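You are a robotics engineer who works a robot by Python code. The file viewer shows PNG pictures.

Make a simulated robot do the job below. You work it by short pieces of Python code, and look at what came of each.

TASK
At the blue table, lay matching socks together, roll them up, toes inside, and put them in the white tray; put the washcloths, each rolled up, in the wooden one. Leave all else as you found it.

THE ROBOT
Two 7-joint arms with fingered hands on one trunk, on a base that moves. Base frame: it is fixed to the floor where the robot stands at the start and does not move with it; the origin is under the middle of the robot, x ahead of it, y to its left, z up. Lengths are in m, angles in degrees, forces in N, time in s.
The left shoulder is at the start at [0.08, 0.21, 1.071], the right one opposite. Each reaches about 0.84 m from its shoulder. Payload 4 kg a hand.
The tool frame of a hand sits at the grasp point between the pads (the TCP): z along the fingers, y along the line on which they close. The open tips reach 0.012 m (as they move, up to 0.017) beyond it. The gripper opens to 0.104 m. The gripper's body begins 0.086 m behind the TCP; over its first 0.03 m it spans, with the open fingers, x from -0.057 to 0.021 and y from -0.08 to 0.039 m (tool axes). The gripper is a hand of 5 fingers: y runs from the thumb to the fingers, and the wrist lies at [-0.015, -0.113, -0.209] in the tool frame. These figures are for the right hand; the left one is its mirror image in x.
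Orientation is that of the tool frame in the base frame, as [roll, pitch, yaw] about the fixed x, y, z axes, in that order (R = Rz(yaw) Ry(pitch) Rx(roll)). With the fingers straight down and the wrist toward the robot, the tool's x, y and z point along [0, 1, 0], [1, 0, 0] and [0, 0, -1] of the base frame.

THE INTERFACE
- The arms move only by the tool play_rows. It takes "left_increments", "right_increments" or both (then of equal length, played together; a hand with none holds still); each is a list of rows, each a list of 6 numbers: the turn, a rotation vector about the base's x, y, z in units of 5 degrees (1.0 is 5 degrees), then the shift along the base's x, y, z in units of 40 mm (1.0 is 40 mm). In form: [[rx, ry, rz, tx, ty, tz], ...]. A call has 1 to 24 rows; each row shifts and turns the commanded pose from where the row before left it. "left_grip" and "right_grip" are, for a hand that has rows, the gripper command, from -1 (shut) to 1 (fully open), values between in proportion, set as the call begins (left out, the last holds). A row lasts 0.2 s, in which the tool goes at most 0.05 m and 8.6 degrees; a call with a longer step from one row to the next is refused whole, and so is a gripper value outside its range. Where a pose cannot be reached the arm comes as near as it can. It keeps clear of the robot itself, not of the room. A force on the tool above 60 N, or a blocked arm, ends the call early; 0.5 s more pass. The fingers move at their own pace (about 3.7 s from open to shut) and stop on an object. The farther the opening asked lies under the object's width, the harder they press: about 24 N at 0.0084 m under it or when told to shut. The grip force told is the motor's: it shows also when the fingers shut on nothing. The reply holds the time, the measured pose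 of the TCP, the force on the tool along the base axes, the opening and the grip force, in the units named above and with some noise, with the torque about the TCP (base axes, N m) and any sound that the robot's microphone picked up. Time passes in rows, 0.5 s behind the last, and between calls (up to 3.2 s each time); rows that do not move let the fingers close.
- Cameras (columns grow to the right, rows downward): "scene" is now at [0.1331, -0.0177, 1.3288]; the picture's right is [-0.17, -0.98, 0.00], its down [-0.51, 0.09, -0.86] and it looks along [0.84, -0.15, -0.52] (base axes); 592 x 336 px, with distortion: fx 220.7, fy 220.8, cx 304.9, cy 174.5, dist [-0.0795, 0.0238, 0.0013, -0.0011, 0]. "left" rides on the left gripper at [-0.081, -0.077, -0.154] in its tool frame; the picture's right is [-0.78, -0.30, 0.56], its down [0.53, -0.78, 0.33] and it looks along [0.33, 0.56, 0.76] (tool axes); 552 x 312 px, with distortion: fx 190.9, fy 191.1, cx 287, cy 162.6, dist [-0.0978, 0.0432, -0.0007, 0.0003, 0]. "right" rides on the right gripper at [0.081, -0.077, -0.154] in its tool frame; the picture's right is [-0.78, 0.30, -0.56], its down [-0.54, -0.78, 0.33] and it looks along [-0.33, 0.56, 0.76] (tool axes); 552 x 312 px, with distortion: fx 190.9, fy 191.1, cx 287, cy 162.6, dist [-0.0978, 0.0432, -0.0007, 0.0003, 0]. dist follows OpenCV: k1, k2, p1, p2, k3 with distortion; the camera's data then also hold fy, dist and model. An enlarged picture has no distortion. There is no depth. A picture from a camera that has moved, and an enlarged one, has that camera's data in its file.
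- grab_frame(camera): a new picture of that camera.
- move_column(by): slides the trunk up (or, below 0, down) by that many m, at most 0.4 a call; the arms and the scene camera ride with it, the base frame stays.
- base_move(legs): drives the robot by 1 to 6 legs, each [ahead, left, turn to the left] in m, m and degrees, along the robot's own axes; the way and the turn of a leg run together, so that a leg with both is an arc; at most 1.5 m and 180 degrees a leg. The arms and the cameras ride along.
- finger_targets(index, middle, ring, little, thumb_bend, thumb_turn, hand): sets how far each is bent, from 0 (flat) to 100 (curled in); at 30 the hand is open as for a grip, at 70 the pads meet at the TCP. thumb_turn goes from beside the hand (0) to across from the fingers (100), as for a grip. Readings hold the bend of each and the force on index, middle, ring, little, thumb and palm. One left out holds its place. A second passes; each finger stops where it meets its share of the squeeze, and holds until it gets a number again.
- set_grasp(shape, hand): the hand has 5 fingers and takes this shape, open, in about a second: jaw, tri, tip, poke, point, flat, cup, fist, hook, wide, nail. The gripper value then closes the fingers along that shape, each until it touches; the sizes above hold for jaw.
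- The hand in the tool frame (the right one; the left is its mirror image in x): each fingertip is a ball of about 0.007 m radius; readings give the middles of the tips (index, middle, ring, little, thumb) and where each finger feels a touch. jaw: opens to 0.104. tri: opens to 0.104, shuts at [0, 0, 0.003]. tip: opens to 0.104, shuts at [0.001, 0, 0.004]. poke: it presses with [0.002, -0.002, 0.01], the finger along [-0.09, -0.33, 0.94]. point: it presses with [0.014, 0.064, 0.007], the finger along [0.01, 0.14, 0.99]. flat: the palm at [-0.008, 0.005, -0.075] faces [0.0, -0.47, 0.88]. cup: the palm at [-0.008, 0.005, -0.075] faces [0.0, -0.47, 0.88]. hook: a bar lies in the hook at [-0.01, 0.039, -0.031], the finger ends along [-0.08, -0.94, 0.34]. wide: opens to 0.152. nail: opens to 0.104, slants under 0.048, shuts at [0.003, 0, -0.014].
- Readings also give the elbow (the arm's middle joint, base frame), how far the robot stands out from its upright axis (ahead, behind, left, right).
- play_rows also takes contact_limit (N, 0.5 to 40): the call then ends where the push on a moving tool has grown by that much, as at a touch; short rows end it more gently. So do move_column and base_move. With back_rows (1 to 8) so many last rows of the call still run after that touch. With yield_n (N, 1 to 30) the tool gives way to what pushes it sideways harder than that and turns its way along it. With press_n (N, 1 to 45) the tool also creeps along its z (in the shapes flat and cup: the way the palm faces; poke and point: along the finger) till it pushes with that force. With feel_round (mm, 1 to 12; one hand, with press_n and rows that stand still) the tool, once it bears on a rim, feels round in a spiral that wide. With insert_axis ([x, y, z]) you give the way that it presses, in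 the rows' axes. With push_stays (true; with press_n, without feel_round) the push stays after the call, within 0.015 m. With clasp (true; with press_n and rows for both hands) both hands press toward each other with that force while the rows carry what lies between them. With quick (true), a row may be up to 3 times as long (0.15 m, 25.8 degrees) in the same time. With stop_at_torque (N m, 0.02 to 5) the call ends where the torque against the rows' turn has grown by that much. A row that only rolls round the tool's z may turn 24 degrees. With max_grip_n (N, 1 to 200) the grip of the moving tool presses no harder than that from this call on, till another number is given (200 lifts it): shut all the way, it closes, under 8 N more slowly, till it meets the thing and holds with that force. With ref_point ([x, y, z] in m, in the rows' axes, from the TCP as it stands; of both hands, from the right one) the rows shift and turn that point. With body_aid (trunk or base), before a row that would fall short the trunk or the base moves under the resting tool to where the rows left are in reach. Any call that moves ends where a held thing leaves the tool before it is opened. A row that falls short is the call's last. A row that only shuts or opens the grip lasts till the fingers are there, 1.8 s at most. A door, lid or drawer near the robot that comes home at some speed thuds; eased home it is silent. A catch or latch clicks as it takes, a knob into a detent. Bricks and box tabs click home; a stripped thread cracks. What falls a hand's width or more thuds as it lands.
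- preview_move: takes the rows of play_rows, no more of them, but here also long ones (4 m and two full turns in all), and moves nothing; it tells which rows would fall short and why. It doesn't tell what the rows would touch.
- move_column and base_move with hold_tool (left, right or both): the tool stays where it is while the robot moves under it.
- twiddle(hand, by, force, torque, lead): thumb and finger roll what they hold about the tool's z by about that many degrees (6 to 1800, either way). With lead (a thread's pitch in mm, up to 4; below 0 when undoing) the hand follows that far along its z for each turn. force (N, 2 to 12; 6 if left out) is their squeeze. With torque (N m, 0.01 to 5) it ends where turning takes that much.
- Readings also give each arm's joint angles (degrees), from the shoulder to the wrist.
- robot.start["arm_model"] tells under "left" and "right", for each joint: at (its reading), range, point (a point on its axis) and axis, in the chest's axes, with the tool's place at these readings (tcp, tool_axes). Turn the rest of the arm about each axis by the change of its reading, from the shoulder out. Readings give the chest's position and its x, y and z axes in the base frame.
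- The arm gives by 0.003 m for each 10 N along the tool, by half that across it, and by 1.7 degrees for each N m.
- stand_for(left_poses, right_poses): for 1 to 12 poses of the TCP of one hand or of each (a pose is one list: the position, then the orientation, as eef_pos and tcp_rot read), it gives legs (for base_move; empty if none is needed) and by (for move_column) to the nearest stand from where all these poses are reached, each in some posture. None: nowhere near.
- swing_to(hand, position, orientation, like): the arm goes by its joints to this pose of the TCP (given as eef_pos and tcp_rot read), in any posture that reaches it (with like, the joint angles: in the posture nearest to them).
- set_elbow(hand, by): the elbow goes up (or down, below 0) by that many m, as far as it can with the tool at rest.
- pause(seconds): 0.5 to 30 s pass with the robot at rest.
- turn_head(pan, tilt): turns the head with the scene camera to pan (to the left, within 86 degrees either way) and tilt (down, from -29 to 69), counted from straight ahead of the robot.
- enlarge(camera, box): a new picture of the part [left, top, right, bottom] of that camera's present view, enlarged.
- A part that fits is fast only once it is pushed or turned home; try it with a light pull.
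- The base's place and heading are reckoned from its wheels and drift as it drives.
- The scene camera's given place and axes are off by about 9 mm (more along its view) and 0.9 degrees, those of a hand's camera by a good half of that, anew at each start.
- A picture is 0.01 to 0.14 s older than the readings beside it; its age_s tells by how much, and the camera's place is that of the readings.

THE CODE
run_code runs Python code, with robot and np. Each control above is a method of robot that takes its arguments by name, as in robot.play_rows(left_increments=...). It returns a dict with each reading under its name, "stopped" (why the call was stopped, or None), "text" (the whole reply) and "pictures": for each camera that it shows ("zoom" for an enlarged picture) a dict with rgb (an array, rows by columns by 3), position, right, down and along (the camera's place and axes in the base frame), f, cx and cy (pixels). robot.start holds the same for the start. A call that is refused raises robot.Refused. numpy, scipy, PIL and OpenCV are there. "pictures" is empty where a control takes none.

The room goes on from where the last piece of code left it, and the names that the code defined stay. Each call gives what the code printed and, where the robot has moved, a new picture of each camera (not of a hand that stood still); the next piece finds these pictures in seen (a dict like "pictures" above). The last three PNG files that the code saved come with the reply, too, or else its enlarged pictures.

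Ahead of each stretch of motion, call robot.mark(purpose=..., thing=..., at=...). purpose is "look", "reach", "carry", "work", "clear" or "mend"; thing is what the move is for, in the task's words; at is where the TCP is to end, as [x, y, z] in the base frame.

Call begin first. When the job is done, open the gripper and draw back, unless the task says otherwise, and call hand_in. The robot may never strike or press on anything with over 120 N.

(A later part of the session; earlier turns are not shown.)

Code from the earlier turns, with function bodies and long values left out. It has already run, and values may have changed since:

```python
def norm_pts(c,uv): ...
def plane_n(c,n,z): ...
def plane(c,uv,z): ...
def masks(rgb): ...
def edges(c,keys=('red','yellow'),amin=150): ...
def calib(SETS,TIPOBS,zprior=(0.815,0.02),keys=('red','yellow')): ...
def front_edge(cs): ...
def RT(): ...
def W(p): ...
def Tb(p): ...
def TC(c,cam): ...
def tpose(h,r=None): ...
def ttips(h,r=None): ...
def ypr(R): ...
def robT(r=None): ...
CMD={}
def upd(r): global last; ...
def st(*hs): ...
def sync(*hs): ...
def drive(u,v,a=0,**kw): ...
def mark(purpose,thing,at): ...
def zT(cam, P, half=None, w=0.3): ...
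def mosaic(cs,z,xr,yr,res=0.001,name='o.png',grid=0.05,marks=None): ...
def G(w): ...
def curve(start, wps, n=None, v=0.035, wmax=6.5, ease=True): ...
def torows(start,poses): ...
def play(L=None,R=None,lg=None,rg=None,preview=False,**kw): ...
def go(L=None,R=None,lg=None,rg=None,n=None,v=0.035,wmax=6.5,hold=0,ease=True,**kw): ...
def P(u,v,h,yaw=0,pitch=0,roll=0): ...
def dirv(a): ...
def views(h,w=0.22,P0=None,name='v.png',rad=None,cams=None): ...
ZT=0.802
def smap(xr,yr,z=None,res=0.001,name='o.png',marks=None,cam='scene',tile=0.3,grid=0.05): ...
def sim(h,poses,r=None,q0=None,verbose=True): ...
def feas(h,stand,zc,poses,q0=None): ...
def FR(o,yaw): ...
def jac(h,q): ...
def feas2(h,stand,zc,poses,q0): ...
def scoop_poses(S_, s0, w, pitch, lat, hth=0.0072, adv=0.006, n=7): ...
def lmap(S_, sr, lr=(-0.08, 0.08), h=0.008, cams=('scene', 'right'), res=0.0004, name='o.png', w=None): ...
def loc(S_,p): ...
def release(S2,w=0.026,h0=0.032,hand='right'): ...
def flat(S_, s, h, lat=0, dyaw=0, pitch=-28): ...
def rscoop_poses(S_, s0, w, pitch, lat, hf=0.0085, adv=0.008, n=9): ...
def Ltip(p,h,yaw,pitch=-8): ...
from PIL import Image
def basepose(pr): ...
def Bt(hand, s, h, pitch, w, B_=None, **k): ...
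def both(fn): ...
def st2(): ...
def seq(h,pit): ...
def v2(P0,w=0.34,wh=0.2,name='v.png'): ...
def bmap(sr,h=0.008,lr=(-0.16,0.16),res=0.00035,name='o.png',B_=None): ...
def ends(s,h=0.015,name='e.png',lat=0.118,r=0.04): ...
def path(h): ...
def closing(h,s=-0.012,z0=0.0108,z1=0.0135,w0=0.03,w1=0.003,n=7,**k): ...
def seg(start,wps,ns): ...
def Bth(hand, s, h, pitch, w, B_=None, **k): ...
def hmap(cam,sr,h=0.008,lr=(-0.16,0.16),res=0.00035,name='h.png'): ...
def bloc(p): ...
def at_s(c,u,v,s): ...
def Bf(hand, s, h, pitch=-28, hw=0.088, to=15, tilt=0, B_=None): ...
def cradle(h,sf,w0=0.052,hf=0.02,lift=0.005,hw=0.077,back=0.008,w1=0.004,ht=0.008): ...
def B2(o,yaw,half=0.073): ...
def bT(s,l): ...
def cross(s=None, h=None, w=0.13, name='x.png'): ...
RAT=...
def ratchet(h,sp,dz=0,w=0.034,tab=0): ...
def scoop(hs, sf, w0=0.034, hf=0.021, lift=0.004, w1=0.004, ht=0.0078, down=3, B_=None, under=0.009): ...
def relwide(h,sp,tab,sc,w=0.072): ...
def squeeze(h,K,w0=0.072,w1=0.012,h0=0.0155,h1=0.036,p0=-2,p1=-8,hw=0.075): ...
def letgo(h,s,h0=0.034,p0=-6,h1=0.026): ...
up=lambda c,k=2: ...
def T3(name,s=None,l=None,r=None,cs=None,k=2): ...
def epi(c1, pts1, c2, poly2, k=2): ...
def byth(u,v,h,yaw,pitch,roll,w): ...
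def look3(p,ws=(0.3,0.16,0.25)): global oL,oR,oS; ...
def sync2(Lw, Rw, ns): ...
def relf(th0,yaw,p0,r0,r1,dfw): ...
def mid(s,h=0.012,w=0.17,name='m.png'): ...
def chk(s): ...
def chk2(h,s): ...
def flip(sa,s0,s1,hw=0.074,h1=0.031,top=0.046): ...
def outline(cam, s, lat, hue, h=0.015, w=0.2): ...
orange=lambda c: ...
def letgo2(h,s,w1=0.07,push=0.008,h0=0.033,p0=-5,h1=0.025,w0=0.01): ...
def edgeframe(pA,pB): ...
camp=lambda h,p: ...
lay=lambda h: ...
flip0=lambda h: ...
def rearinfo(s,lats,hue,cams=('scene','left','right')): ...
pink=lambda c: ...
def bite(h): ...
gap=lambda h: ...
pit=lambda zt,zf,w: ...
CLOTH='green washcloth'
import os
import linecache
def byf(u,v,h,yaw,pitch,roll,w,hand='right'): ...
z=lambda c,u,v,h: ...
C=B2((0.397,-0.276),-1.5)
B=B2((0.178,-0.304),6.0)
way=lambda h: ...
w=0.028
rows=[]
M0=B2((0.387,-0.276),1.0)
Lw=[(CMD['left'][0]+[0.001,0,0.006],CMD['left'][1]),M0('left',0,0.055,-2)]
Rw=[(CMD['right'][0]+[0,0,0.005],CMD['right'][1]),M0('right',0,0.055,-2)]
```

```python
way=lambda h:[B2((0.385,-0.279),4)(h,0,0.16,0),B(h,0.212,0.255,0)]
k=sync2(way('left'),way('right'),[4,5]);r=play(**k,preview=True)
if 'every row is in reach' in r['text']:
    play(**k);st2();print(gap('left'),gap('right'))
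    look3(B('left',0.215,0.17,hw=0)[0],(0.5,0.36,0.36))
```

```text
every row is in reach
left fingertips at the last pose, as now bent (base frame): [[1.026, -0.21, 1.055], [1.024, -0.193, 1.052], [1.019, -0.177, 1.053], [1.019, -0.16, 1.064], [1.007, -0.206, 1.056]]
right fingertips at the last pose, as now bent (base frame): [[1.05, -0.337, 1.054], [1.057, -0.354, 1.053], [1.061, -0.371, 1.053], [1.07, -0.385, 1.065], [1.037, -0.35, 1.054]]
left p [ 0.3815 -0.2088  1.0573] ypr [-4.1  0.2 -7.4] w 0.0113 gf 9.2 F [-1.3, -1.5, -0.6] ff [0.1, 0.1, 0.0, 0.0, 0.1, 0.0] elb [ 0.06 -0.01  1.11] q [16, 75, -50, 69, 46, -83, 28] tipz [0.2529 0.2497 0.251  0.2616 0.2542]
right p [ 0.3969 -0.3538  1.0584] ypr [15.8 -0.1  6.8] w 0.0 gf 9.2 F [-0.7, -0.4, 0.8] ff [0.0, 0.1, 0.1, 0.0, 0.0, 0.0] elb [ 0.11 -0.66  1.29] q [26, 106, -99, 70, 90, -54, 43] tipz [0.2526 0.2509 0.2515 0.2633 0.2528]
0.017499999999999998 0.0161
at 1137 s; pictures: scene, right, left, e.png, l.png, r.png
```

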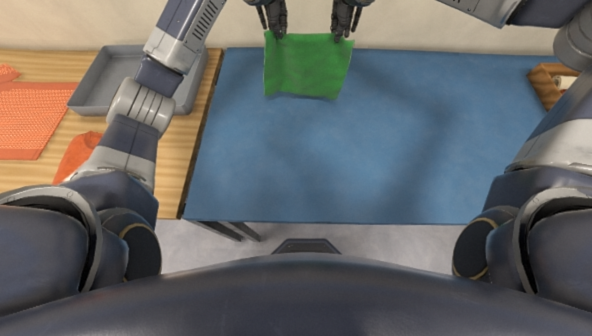

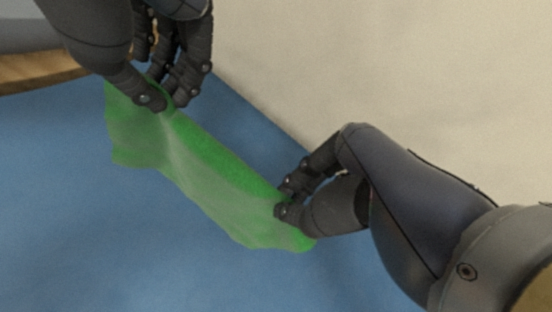

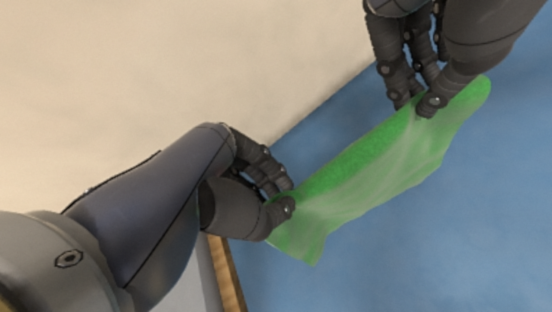

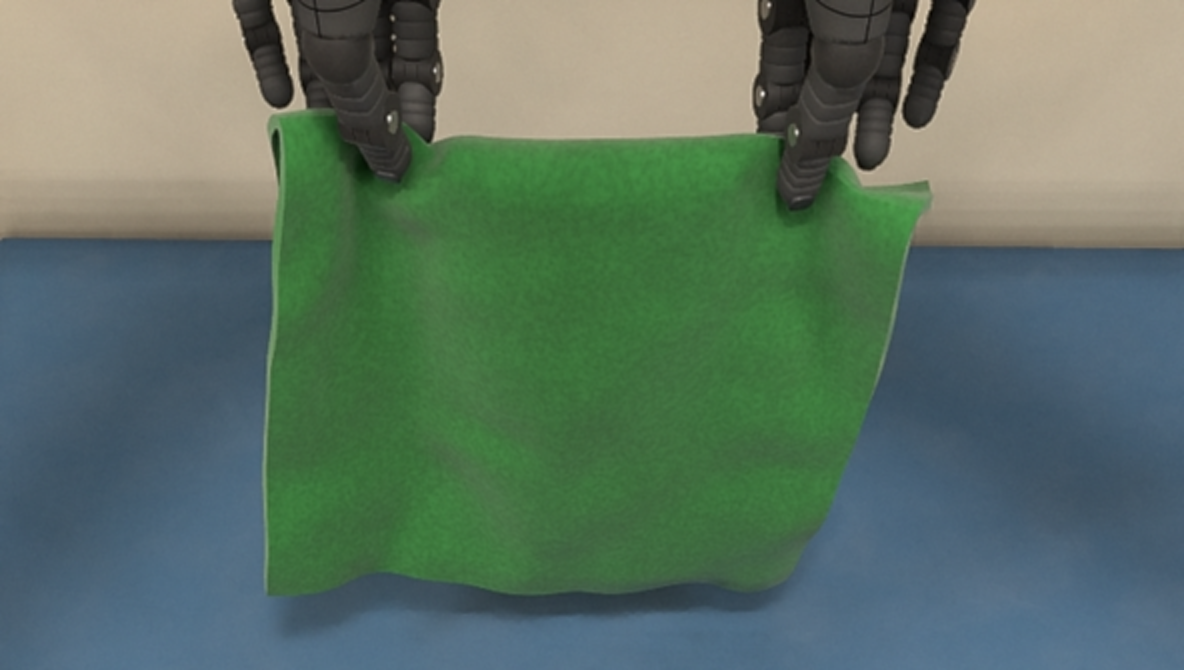

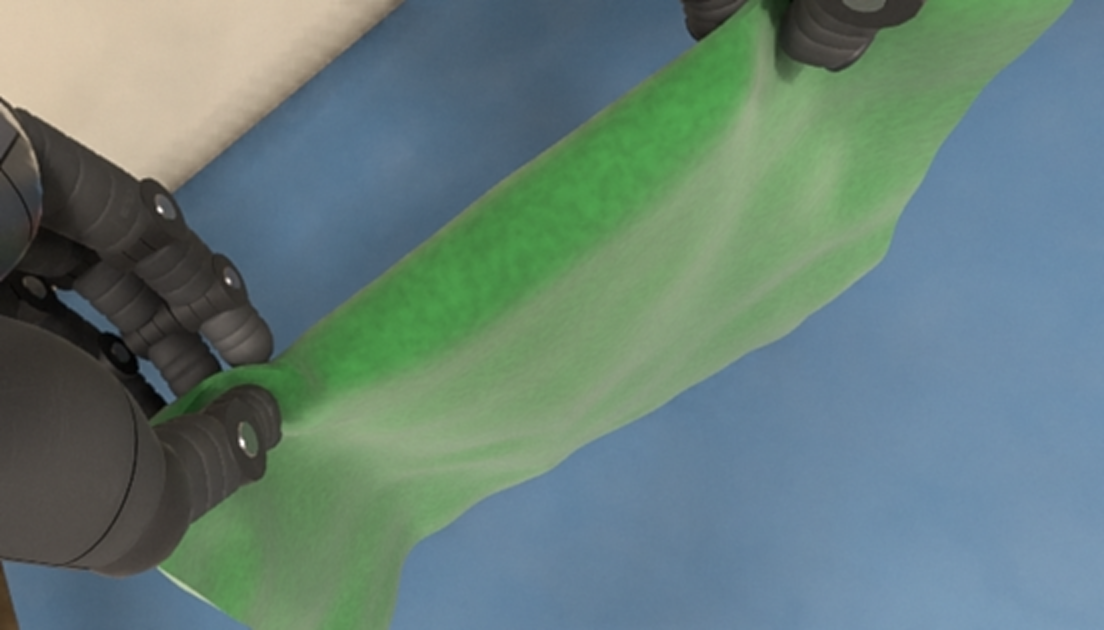

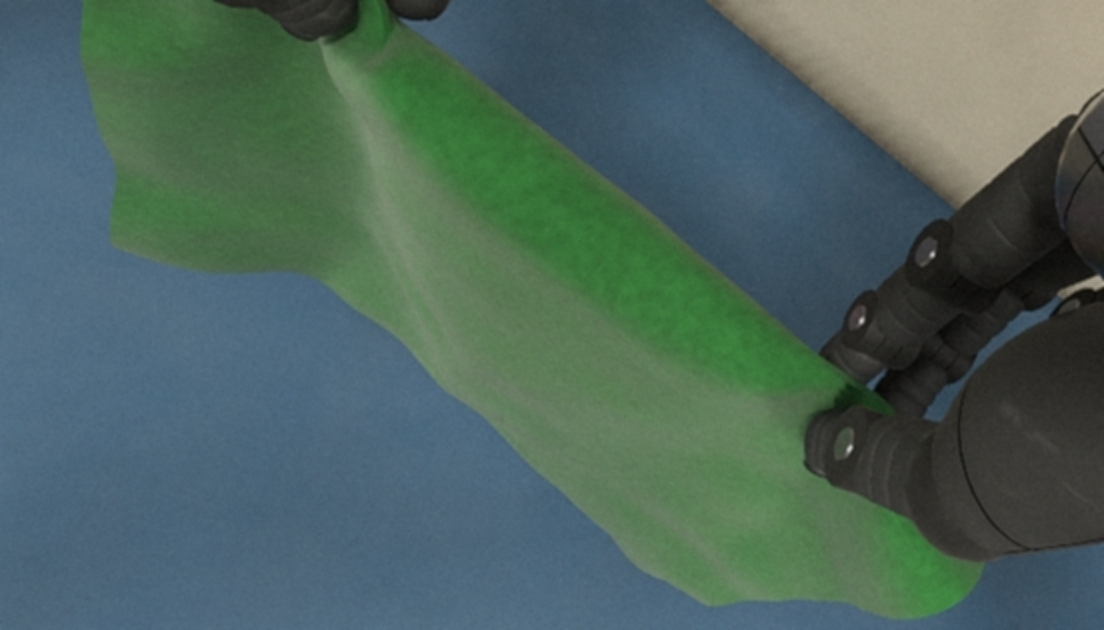

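```python
k=sync2(lay('left')+flip0('left'),lay('right')+flip0('right'),[2,2,4,3,2,3,2,2,2])
r=play(**k,preview=True)
o=sim('right',k['R'],verbose=False)
for i in (3,7,12,17,21): print(o[i][0].round(),round(o[i][1],4),round(o[i][2],1),o[i][3][3].round(2))
if 'every row is in reach' in r['text']:
    mark('work',CLOTH,B('right',0.074,0.029)[0]);play(**k);print(gap('left'),gap('right'));chk(0.068)
    bmap((-0.02,0.26),0.006,(-0.17,0.17),res=0.0005)
```

```text
every row is in reach
left fingertips at the last pose, as now bent (base frame): [[0.887, -0.242, 0.821], [0.879, -0.227, 0.818], [0.872, -0.212, 0.821], [0.875, -0.192, 0.825], [0.875, -0.24, 0.835]]
right fingertips at the last pose, as now bent (base frame): [[0.914, -0.375, 0.827], [0.916, -0.393, 0.825], [0.918, -0.41, 0.828], [0.931, -0.425, 0.832], [0.905, -0.383, 0.84]]
[  30.  103. -105.   84.   78.  -47.   57.] 0.0 0.0 [ 0.11 -0.68  1.27]
[  33.   98. -110.   97.   66.  -46.   72.] 0.0 0.0 [ 0.11 -0.7   1.25]
[  33.   90. -114.   95.   78.  -50.   69.] 0.0 0.0 [ 0.11 -0.7   1.21]
[  21.   82. -106.   60.  107.  -75.   44.] 0.0001 0.0 [ 0.13 -0.64  1.16]
[  14.   78. -105.   43.  109.  -79.   36.] 0.0 0.0 [ 0.14 -0.61  1.14]
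0.0177 0.01665
left p [ 0.2435 -0.2217  0.8312] ypr [  5.9  52.  -12.6] w 0.0088 gf 8.9 F [-0.7, 0.9, 2.1] ff [0.0, 0.0, 0.1, 0.0, 0.0, 0.0] elb [ 0.04 -0.05  1.04] q [9, 60, -53, 43, 58, -98, 33] tipz [0.0192 0.0173 0.0192 0.0235 0.0338]
right p [ 0.2587 -0.3705  0.8323] ypr [ 5.9 52.  12.2] w 0.0 gf 9.0 F [0.2, -0.3, 0.9] ff [0.1, 0.1, 0.1, 0.1, 0.1, 0.0] elb [ 0.14 -0.61  1.15] q [14, 79, -107, 45, 111, -78, 36] tipz [0.026  0.0247 0.0255 0.0299 0.0386]
at 1142 s; pictures: scene, right, left, m.png, e.png, o.png
```

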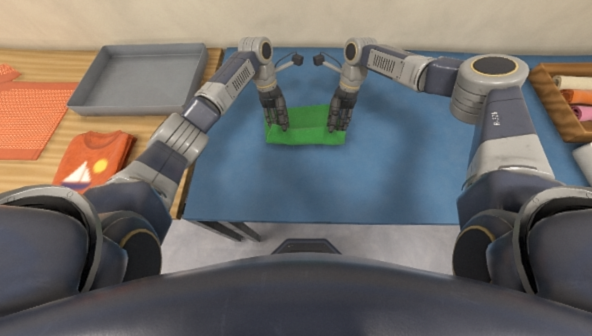

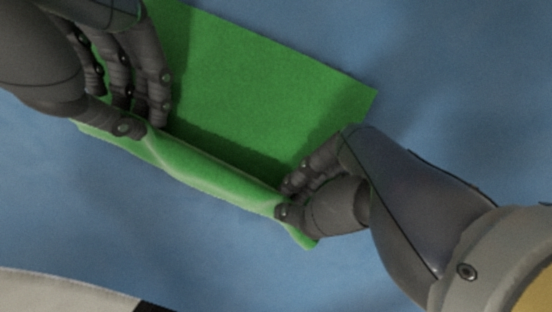

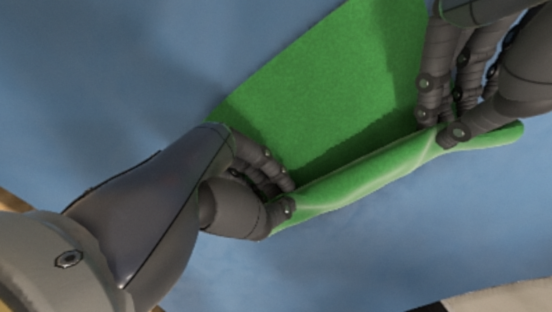

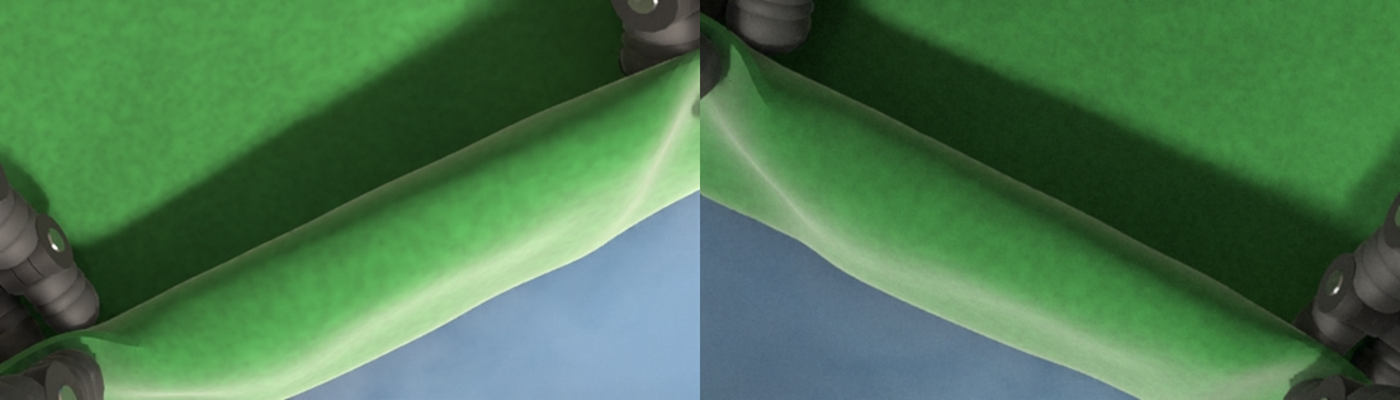

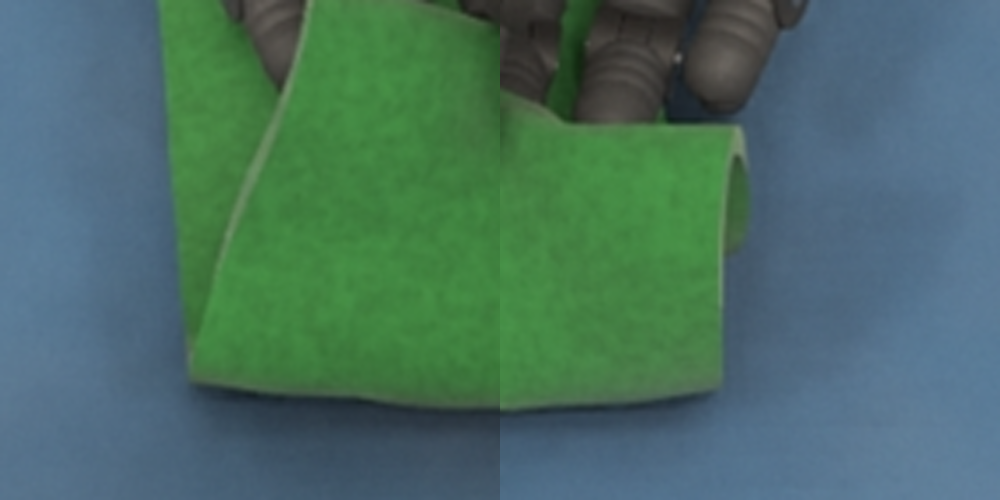

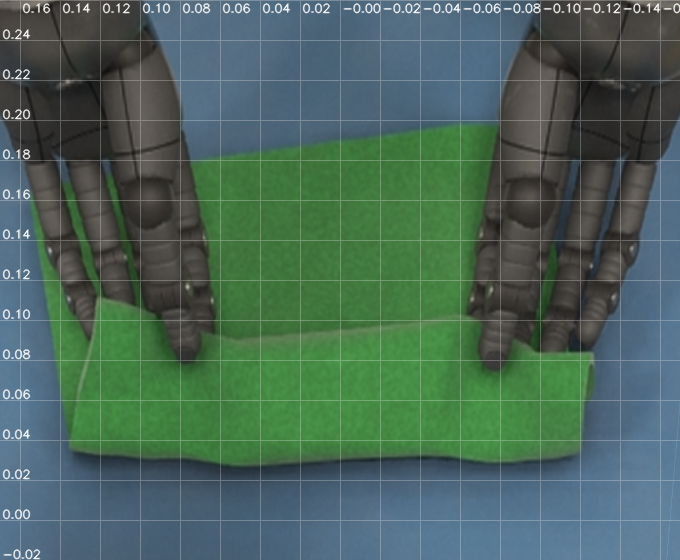

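```python
print(RAT)
cross(0.075,0.022,w=0.14)
hmap('left',(0.0,0.12),0.012,name='h0.png');hmap('right',(0.0,0.12),0.012,name='h1.png')
Image.fromarray(np.vstack([np.array(Image.open(f))[...,:3] for f in ('h0.png','h1.png')])).save('h.png');os.remove('h0.png');os.remove('h1.png')
for h in ('left','right'): print([np.round(bloc(t),4) for t in ttips(h)])
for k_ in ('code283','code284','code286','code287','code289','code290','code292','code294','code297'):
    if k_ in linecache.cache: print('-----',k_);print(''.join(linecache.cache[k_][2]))
```

```text
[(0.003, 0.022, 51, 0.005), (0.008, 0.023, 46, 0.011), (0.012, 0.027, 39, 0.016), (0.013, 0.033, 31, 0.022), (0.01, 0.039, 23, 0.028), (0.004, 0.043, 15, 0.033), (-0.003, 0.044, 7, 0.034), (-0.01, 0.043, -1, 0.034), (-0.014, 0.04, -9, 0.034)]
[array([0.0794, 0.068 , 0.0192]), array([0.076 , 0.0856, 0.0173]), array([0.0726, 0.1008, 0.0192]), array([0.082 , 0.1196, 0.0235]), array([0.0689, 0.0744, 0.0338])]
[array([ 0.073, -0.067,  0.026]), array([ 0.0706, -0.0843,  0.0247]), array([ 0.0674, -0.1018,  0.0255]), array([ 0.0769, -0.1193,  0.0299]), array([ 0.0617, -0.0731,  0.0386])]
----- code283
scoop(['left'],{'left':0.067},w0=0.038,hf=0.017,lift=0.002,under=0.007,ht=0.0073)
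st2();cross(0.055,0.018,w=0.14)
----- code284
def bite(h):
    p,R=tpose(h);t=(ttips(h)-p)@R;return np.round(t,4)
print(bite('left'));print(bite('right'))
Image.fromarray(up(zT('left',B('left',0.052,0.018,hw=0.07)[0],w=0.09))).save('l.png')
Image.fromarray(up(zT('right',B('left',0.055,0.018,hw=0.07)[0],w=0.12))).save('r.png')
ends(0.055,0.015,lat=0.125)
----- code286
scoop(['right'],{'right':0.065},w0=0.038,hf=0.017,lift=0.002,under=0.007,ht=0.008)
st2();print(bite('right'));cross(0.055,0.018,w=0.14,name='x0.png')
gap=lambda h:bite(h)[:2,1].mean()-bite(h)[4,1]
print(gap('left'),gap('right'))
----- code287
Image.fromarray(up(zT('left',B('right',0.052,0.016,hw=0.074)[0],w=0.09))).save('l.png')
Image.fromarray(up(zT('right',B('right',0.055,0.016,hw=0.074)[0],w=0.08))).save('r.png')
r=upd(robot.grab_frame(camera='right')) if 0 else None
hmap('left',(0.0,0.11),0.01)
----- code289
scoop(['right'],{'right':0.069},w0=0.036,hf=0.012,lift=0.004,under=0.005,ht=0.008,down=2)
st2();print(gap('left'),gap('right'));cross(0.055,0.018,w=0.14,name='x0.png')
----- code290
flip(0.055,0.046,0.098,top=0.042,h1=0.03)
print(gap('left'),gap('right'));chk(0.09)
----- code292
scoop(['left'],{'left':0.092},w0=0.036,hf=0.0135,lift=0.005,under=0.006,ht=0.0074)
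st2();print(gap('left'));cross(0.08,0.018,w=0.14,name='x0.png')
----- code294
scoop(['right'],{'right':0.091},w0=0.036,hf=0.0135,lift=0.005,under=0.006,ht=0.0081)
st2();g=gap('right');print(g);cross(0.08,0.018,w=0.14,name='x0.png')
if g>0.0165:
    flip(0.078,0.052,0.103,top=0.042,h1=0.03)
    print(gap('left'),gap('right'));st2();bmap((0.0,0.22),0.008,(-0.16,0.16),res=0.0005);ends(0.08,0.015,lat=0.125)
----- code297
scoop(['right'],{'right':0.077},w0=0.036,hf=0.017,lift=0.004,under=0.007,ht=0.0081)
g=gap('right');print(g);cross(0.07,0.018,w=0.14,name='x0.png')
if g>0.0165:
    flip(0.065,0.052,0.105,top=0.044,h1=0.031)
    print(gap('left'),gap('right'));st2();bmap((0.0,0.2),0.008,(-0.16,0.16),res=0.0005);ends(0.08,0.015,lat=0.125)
at 1142 s; pictures: x.png, h.png
```

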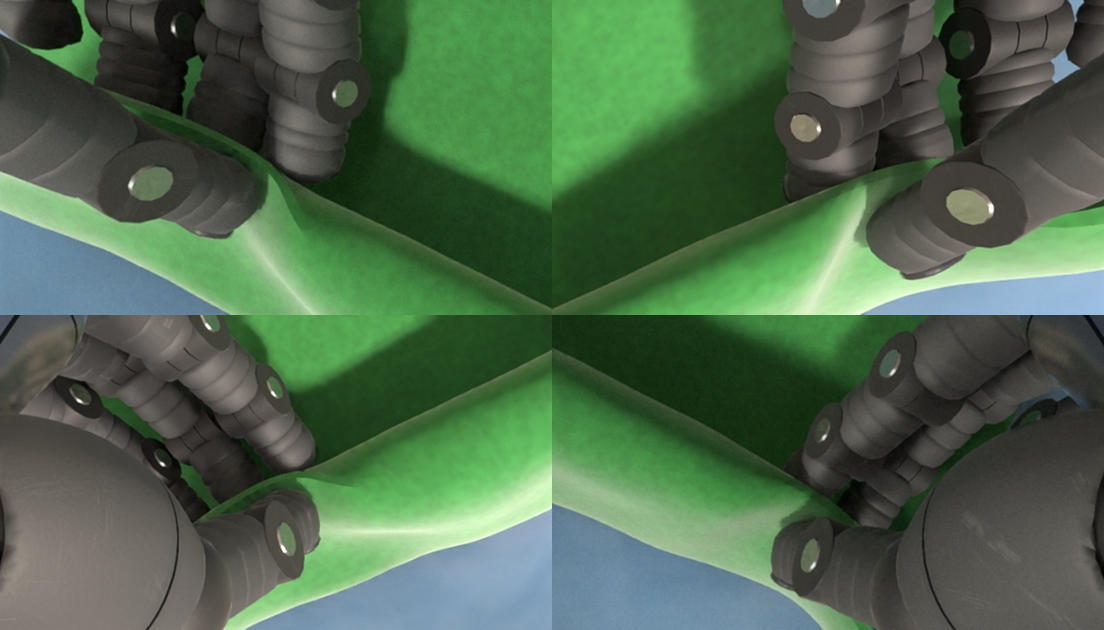

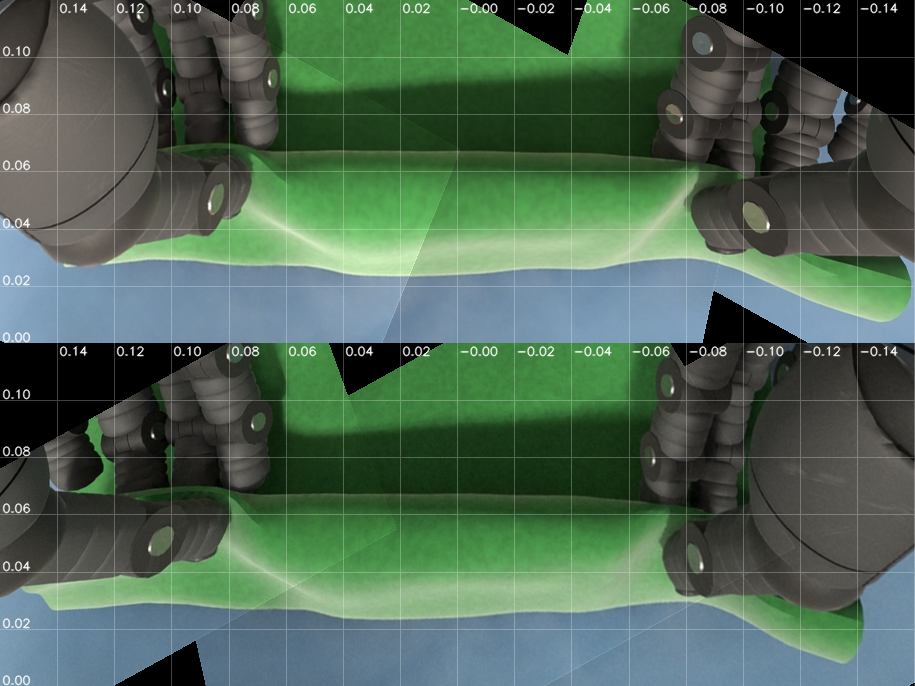

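```python
mark('work',CLOTH,B('left',0.04,0.036)[0])
ratchet('left',0.076,dz=0.002,tab=0.008,w=0.038)
chk2('left',0.05)
```

```text
left p [ 0.2062 -0.2279  0.8443] ypr [-4.1 -8.9 -5.6] w 0.0356 gf 0.0 F [-1.0, 0.2, 2.0] ff [0.0, 0.0, 0.0, 0.0, 0.1, 0.0] elb [-0.17 -0.02  0.92] q [58, 22, -90, 109, 6, -65, 32] tipz [0.0434 0.0416 0.0431 0.0544 0.0352]
right p [ 0.2594 -0.3709  0.8315] ypr [ 5.9 52.  12.2] w 0.0 gf 9.1 F [-0.5, 0.0, 0.9] ff [0.0, 0.0, 0.0, 0.0, 0.0, 0.0] elb [ 0.14 -0.61  1.15] q [14, 79, -107, 44, 110, -78, 36] tipz [0.0252 0.0239 0.0247 0.0291 0.0378]
at 1144 s; pictures: scene, left, o.png, h.png, x.png
```

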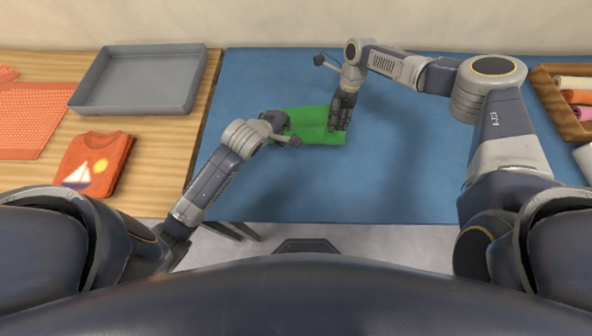

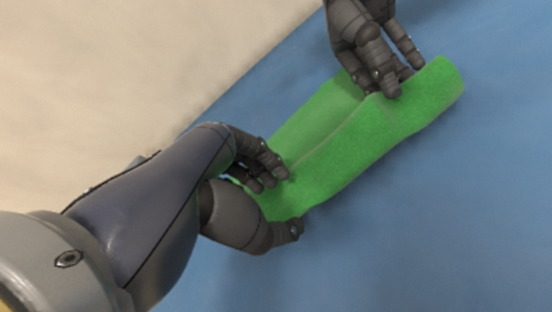

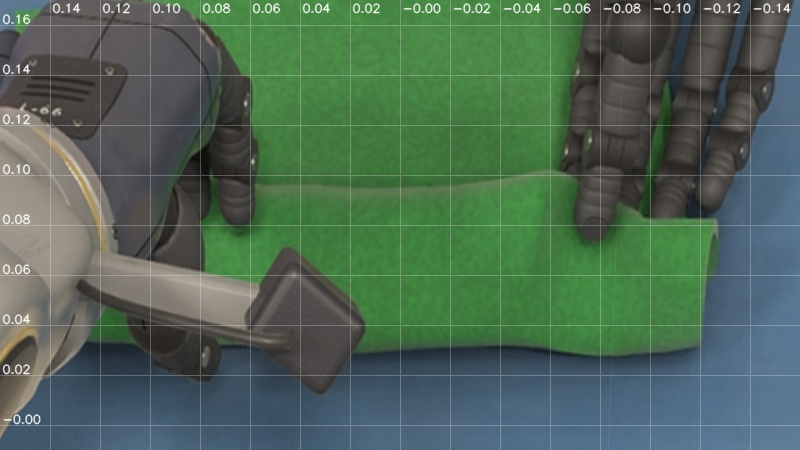

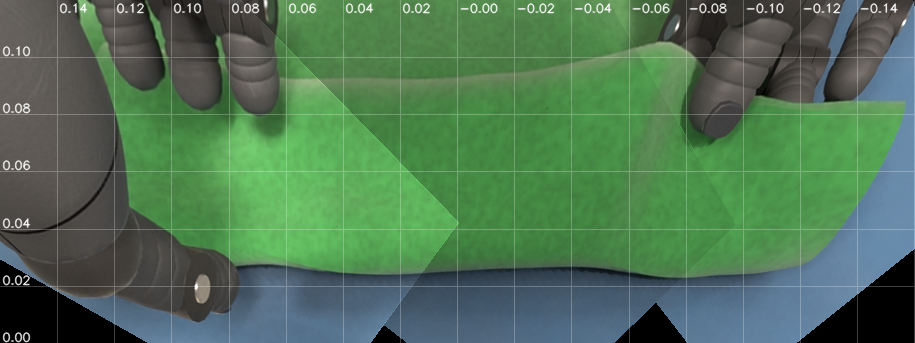

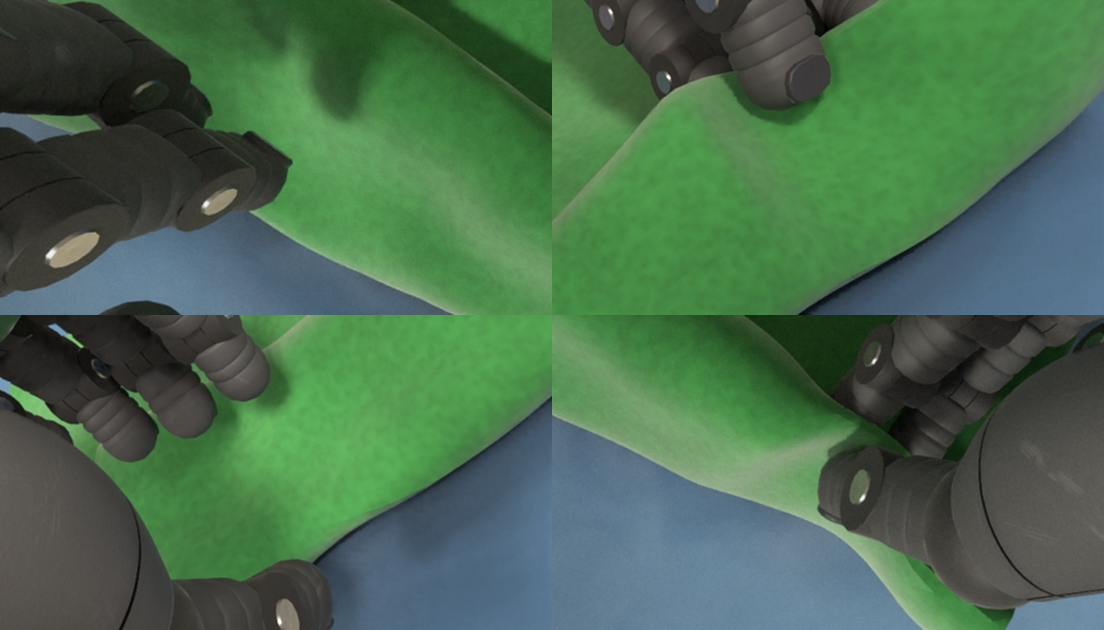

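```python
scoop(['left'],{'left':0.067},w0=0.038,hf=0.0135,lift=0.005,under=0.006,ht=0.0074)
st2();g=gap('left');print(g);cross(0.055,0.018,w=0.14,name='x0.png')
```

```text
left p [ 0.2237 -0.2255  0.822 ] ypr [ -4.8 -18.1  -3.8] w 0.0 gf 8.3 F [-0.8, -2.2, 0.0] ff [0.0, 0.1, 0.0, 0.0, 0.0, 0.0] elb [-0.2  -0.03  0.92] q [72, 18, -105, 105, -5, -48, 33] tipz [0.0182 0.0172 0.0172 0.0291 0.0123]
right p [ 0.2589 -0.3711  0.832 ] ypr [ 5.8 52.  12.2] w 0.0 gf 8.9 F [-0.5, -0.7, 0.4] ff [0.0, 0.0, 0.0, 0.0, 0.1, 0.0] elb [ 0.14 -0.61  1.15] q [14, 79, -107, 44, 110, -78, 36] tipz [0.0257 0.0244 0.0252 0.0296 0.0383]
0.0176
at 1147 s; pictures: scene, left, x0.png
```

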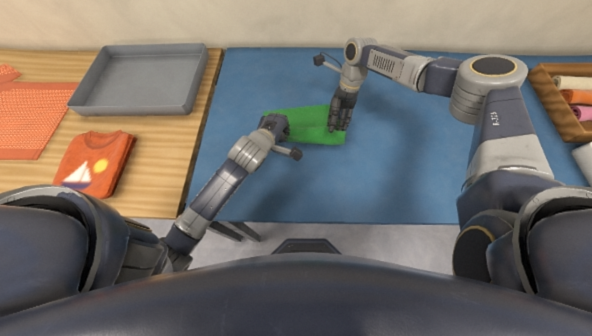

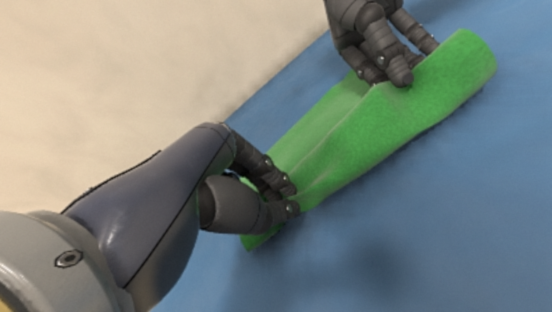

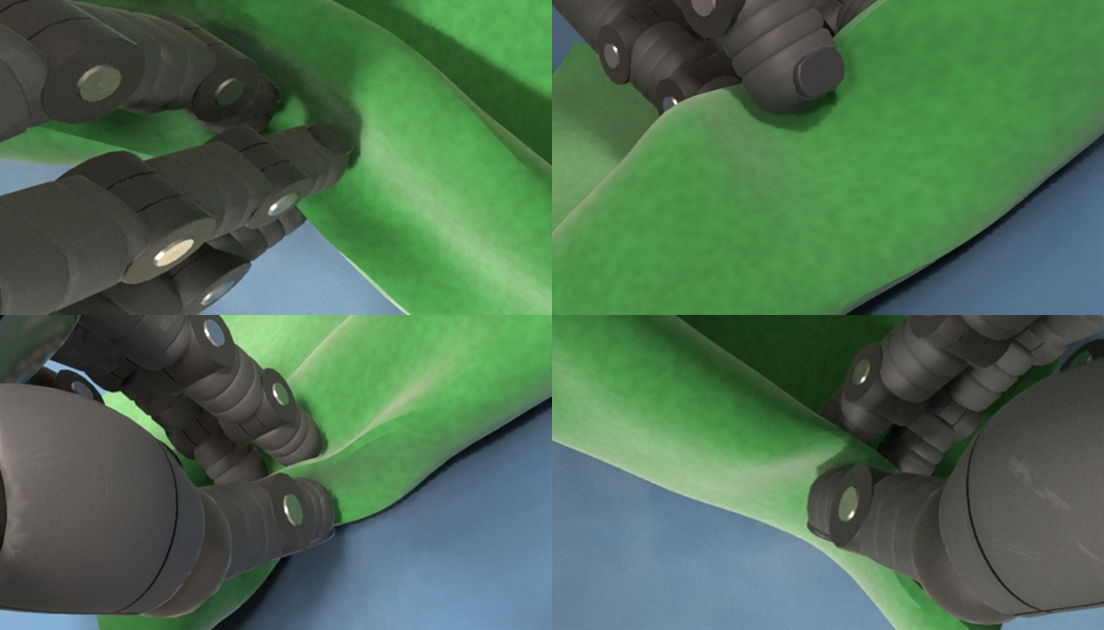

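```python
def ratrows(h,sp,dz=0,w=0.034,tab=0):
    n=len(RAT);ex=np.interp(np.arange(n),[0,3,5,n-1],[0.15,1,0.8,0])*tab
    return [Bt(h,sp+s+e,z+dz,p,min(ww,w) if i<6 else w) for i,((s,z,p,ww),e) in enumerate(zip(RAT,ex))]
rows=ratrows('right',0.074,0.003,0.038,0.006)+[Bt('right',0.067,0.0135,-7,0.038),Bt('right',0.064,0.0185,-18,0.004)]
r=play(R=rows,preview=True)
o=sim('right',rows,verbose=False)
for i in (4,8,9,10): print(o[i][0].round(),round(o[i][1],4),round(o[i][2],1),o[i][3][3].round(2))
if 'every row is in reach' in r['text']:
    mark('work',CLOTH,B('right',0.04,0.036)[0])
    ratchet('right',0.074,dz=0.003,tab=0.006,w=0.038)
    chk2('right',0.05)
```

```text
every row is in reach
right fingertips at the last pose, as now bent (base frame): [[0.897, -0.378, 0.82], [0.905, -0.394, 0.818], [0.909, -0.411, 0.819], [0.914, -0.426, 0.831], [0.885, -0.39, 0.814]]
[  29.   89. -112.   82.   86.  -51.   57.] 0.0001 0.0 [ 0.12 -0.68  1.2 ]
[  41.   75. -119.  110.   14.  -56.   94.] 0.0001 0.0 [ 0.08 -0.73  1.13]
[  40.   72. -121.  104.   14.  -52.   94.] 0.0 0.0 [ 0.08 -0.72  1.12]
[  42.   66. -123.  105.   -6.  -56.   99.] 0.0001 0.0 [ 0.07 -0.73  1.09]
left p [ 0.2236 -0.2255  0.8217] ypr [ -4.8 -18.   -3.8] w 0.0 gf 8.3 F [0.0, -1.4, 0.0] ff [0.1, 0.1, 0.1, 0.1, 0.0, 0.1] elb [-0.2  -0.03  0.92] q [72, 18, -104, 105, -5, -49, 33] tipz [0.0184 0.0165 0.0169 0.0288 0.0121]
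right p [ 0.2183 -0.3733  0.846 ] ypr [15.8 -8.8  5.5] w 0.0385 gf 0.0 F [-0.4, 0.4, -0.1] ff [0.0, 0.0, 0.1, 0.1, 0.0, 0.0] elb [ 0.1  -0.72  1.16] q [37, 81, -124, 110, 14, -55, 104] tipz [0.0438 0.0431 0.0454 0.0563 0.0365]
at 1150 s; pictures: scene, right, o.png, h.png, x.png
```

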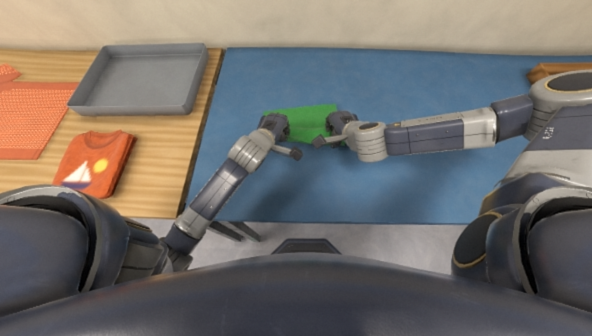

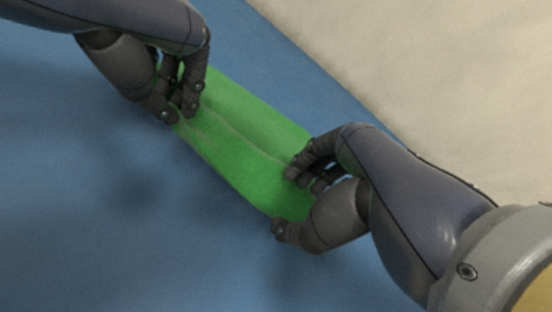

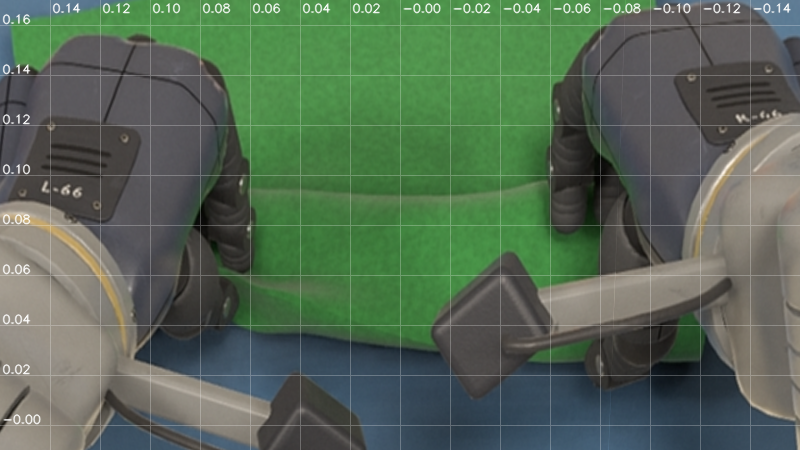

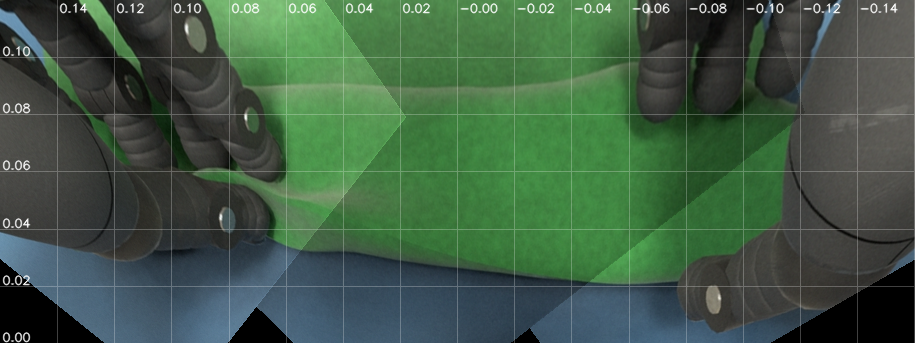

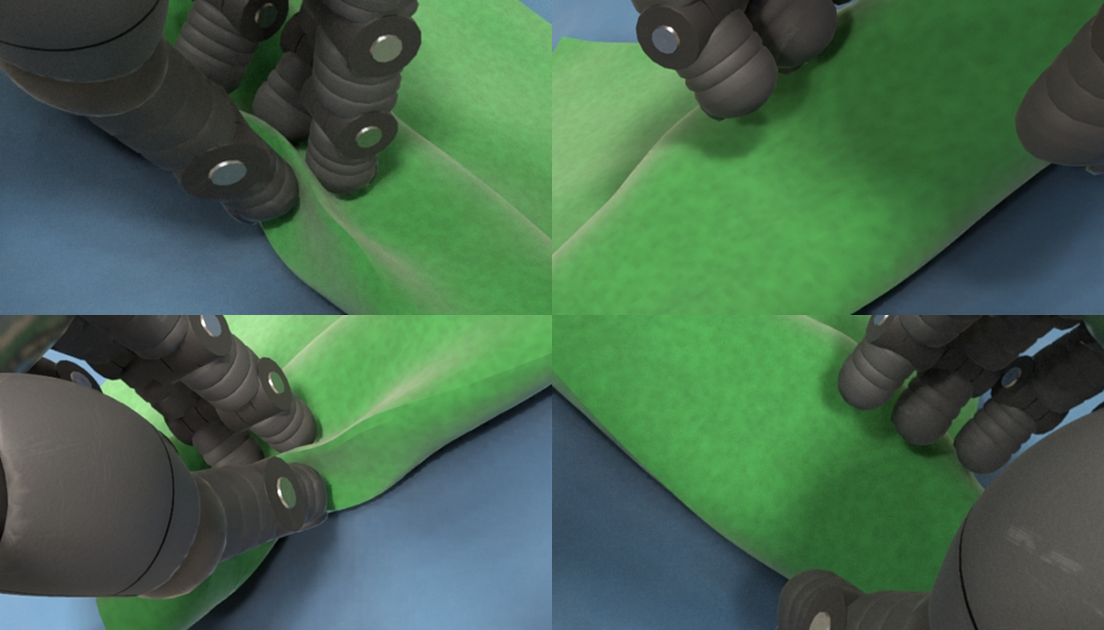

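```python
scoop(['right'],{'right':0.0615},w0=0.038,hf=0.0128,lift=0.005,under=0.0055,ht=0.0081)
st2();print(gap('left'),gap('right'));cross(0.052,0.018,w=0.14,name='x0.png')
```

```text
left p [ 0.2236 -0.2256  0.822 ] ypr [ -4.8 -18.   -3.8] w 0.0 gf 7.8 F [0.2, -1.2, -0.3] ff [0.0, 0.0, 0.1, 0.1, 0.1, 0.1] elb [-0.2  -0.03  0.92] q [72, 18, -105, 105, -5, -48, 33] tipz [0.0187 0.0168 0.0172 0.0291 0.0124]
right p [ 0.2326 -0.3714  0.8222] ypr [ 16.3 -16.5   4. ] w 0.0 gf 8.0 F [-1.0, -0.1, 0.5] ff [0.0, 0.0, 0.0, 0.0, 0.0, 0.0] elb [ 0.09 -0.72  1.12] q [38, 73, -128, 106, -4, -57, 108] tipz [0.0167 0.0164 0.0178 0.0295 0.0124]
0.0169 0.017849999999999998
at 1153 s; pictures: scene, right, x0.png
```

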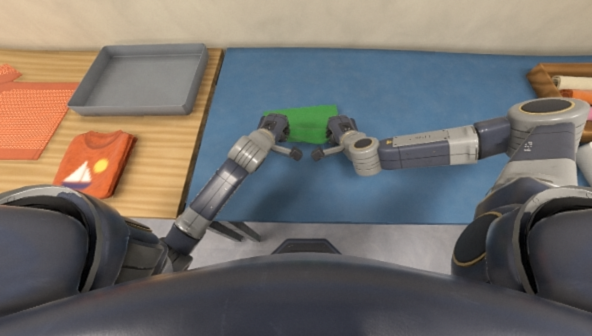

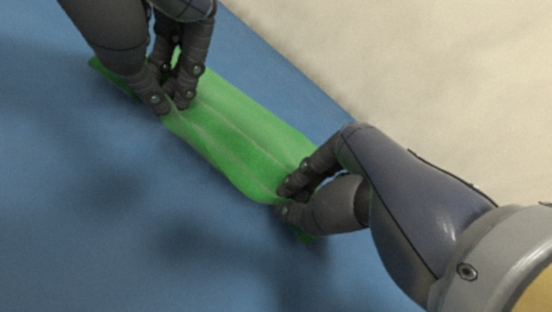

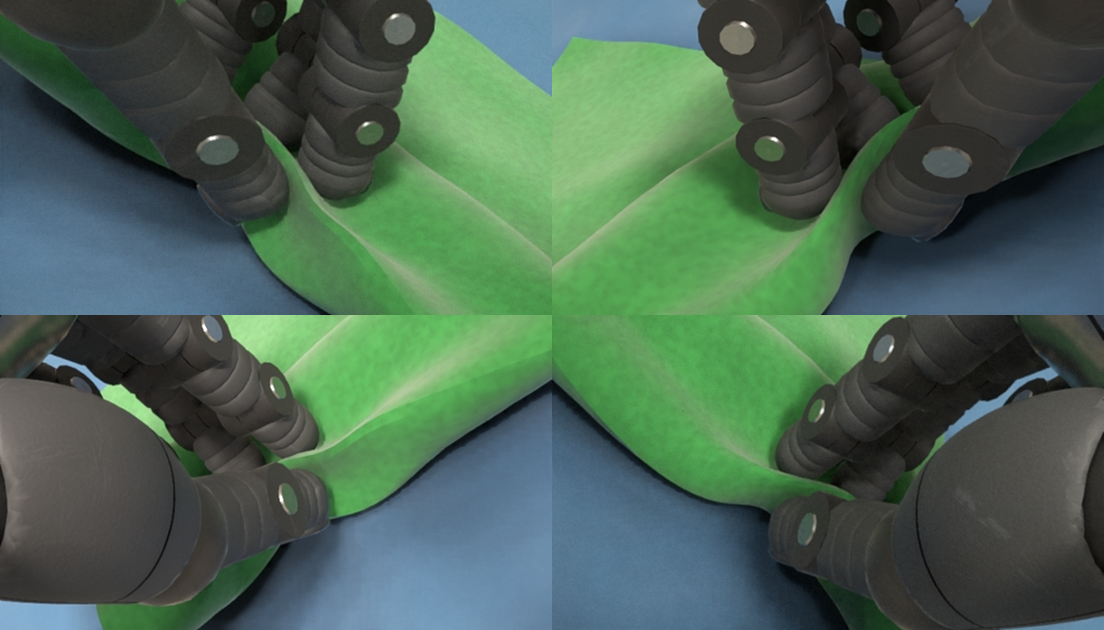

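```python
def rotB(s,dyaw,yaw,dl=0):
    o=(B('left',s,0)[0]+B('right',s,0)[0])/2+dl*dirv(yaw+90);o2=o-s*dirv(yaw+dyaw);return B2((o2[0],o2[1]),yaw+dyaw),yaw+dyaw
B0=B;B,Byaw=rotB(0.06,3.0,6.0,0.001)
def flipk(sa,s0,s1,hw=0.074,h1=0.031,top=0.046):
    d=s1-s0
    way=lambda h:[B(h,(sa+2*s0)/3,top-0.008,-3,hw=hw),B(h,s0+0.08*d,top,20,hw=hw),B(h,s0+0.45*d,top-0.001,39,hw=hw),B(h,s0+0.82*d,0.038,48,hw=hw),B(h,s1,h1,50,hw=hw)]
    return sync2(way('left'),way('right'),[4,4,3,3,2])
r=play(**flipk(0.052,0.047,0.1,top=0.043,h1=0.03),preview=True)
if 'every row is in reach' in r['text']:
    flip(0.052,0.047,0.1,top=0.043,h1=0.03)
    print(gap('left'),gap('right'));chk(0.09)
    bmap((0.0,0.24),0.008,(-0.17,0.17),res=0.0005)
```

```text
every row is in reach
left fingertips at the last pose, as now bent (base frame): [[0.904, -0.238, 0.825], [0.896, -0.222, 0.822], [0.887, -0.207, 0.828], [0.889, -0.187, 0.834], [0.892, -0.236, 0.837]]
right fingertips at the last pose, as now bent (base frame): [[0.942, -0.364, 0.827], [0.945, -0.382, 0.824], [0.947, -0.399, 0.828], [0.961, -0.413, 0.833], [0.934, -0.374, 0.839]]
0.01655 0.017349999999999997
left p [ 0.2653 -0.2178  0.8324] ypr [  8.8  49.9 -12.9] w 0.0 gf 8.3 F [-0.7, -0.9, 1.5] ff [0.0, 0.0, 0.0, 0.1, 0.0, 0.1] elb [ 0.04 -0.06  1.04] q [7, 61, -49, 39, 55, -96, 33] tipz [0.0248 0.0214 0.0259 0.0314 0.0367]
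right p [ 0.2889 -0.364   0.8329] ypr [ 9.1 50.  12.5] w 0.0 gf 8.2 F [0.4, 0.6, 1.7] ff [0.1, 0.0, 0.0, 0.0, 0.0, 0.1] elb [ 0.15 -0.57  1.16] q [8, 80, -111, 33, 117, -78, 27] tipz [0.0252 0.0227 0.0272 0.0311 0.0382]
at 1157 s; pictures: scene, right, left, m.png, e.png, o.png
```

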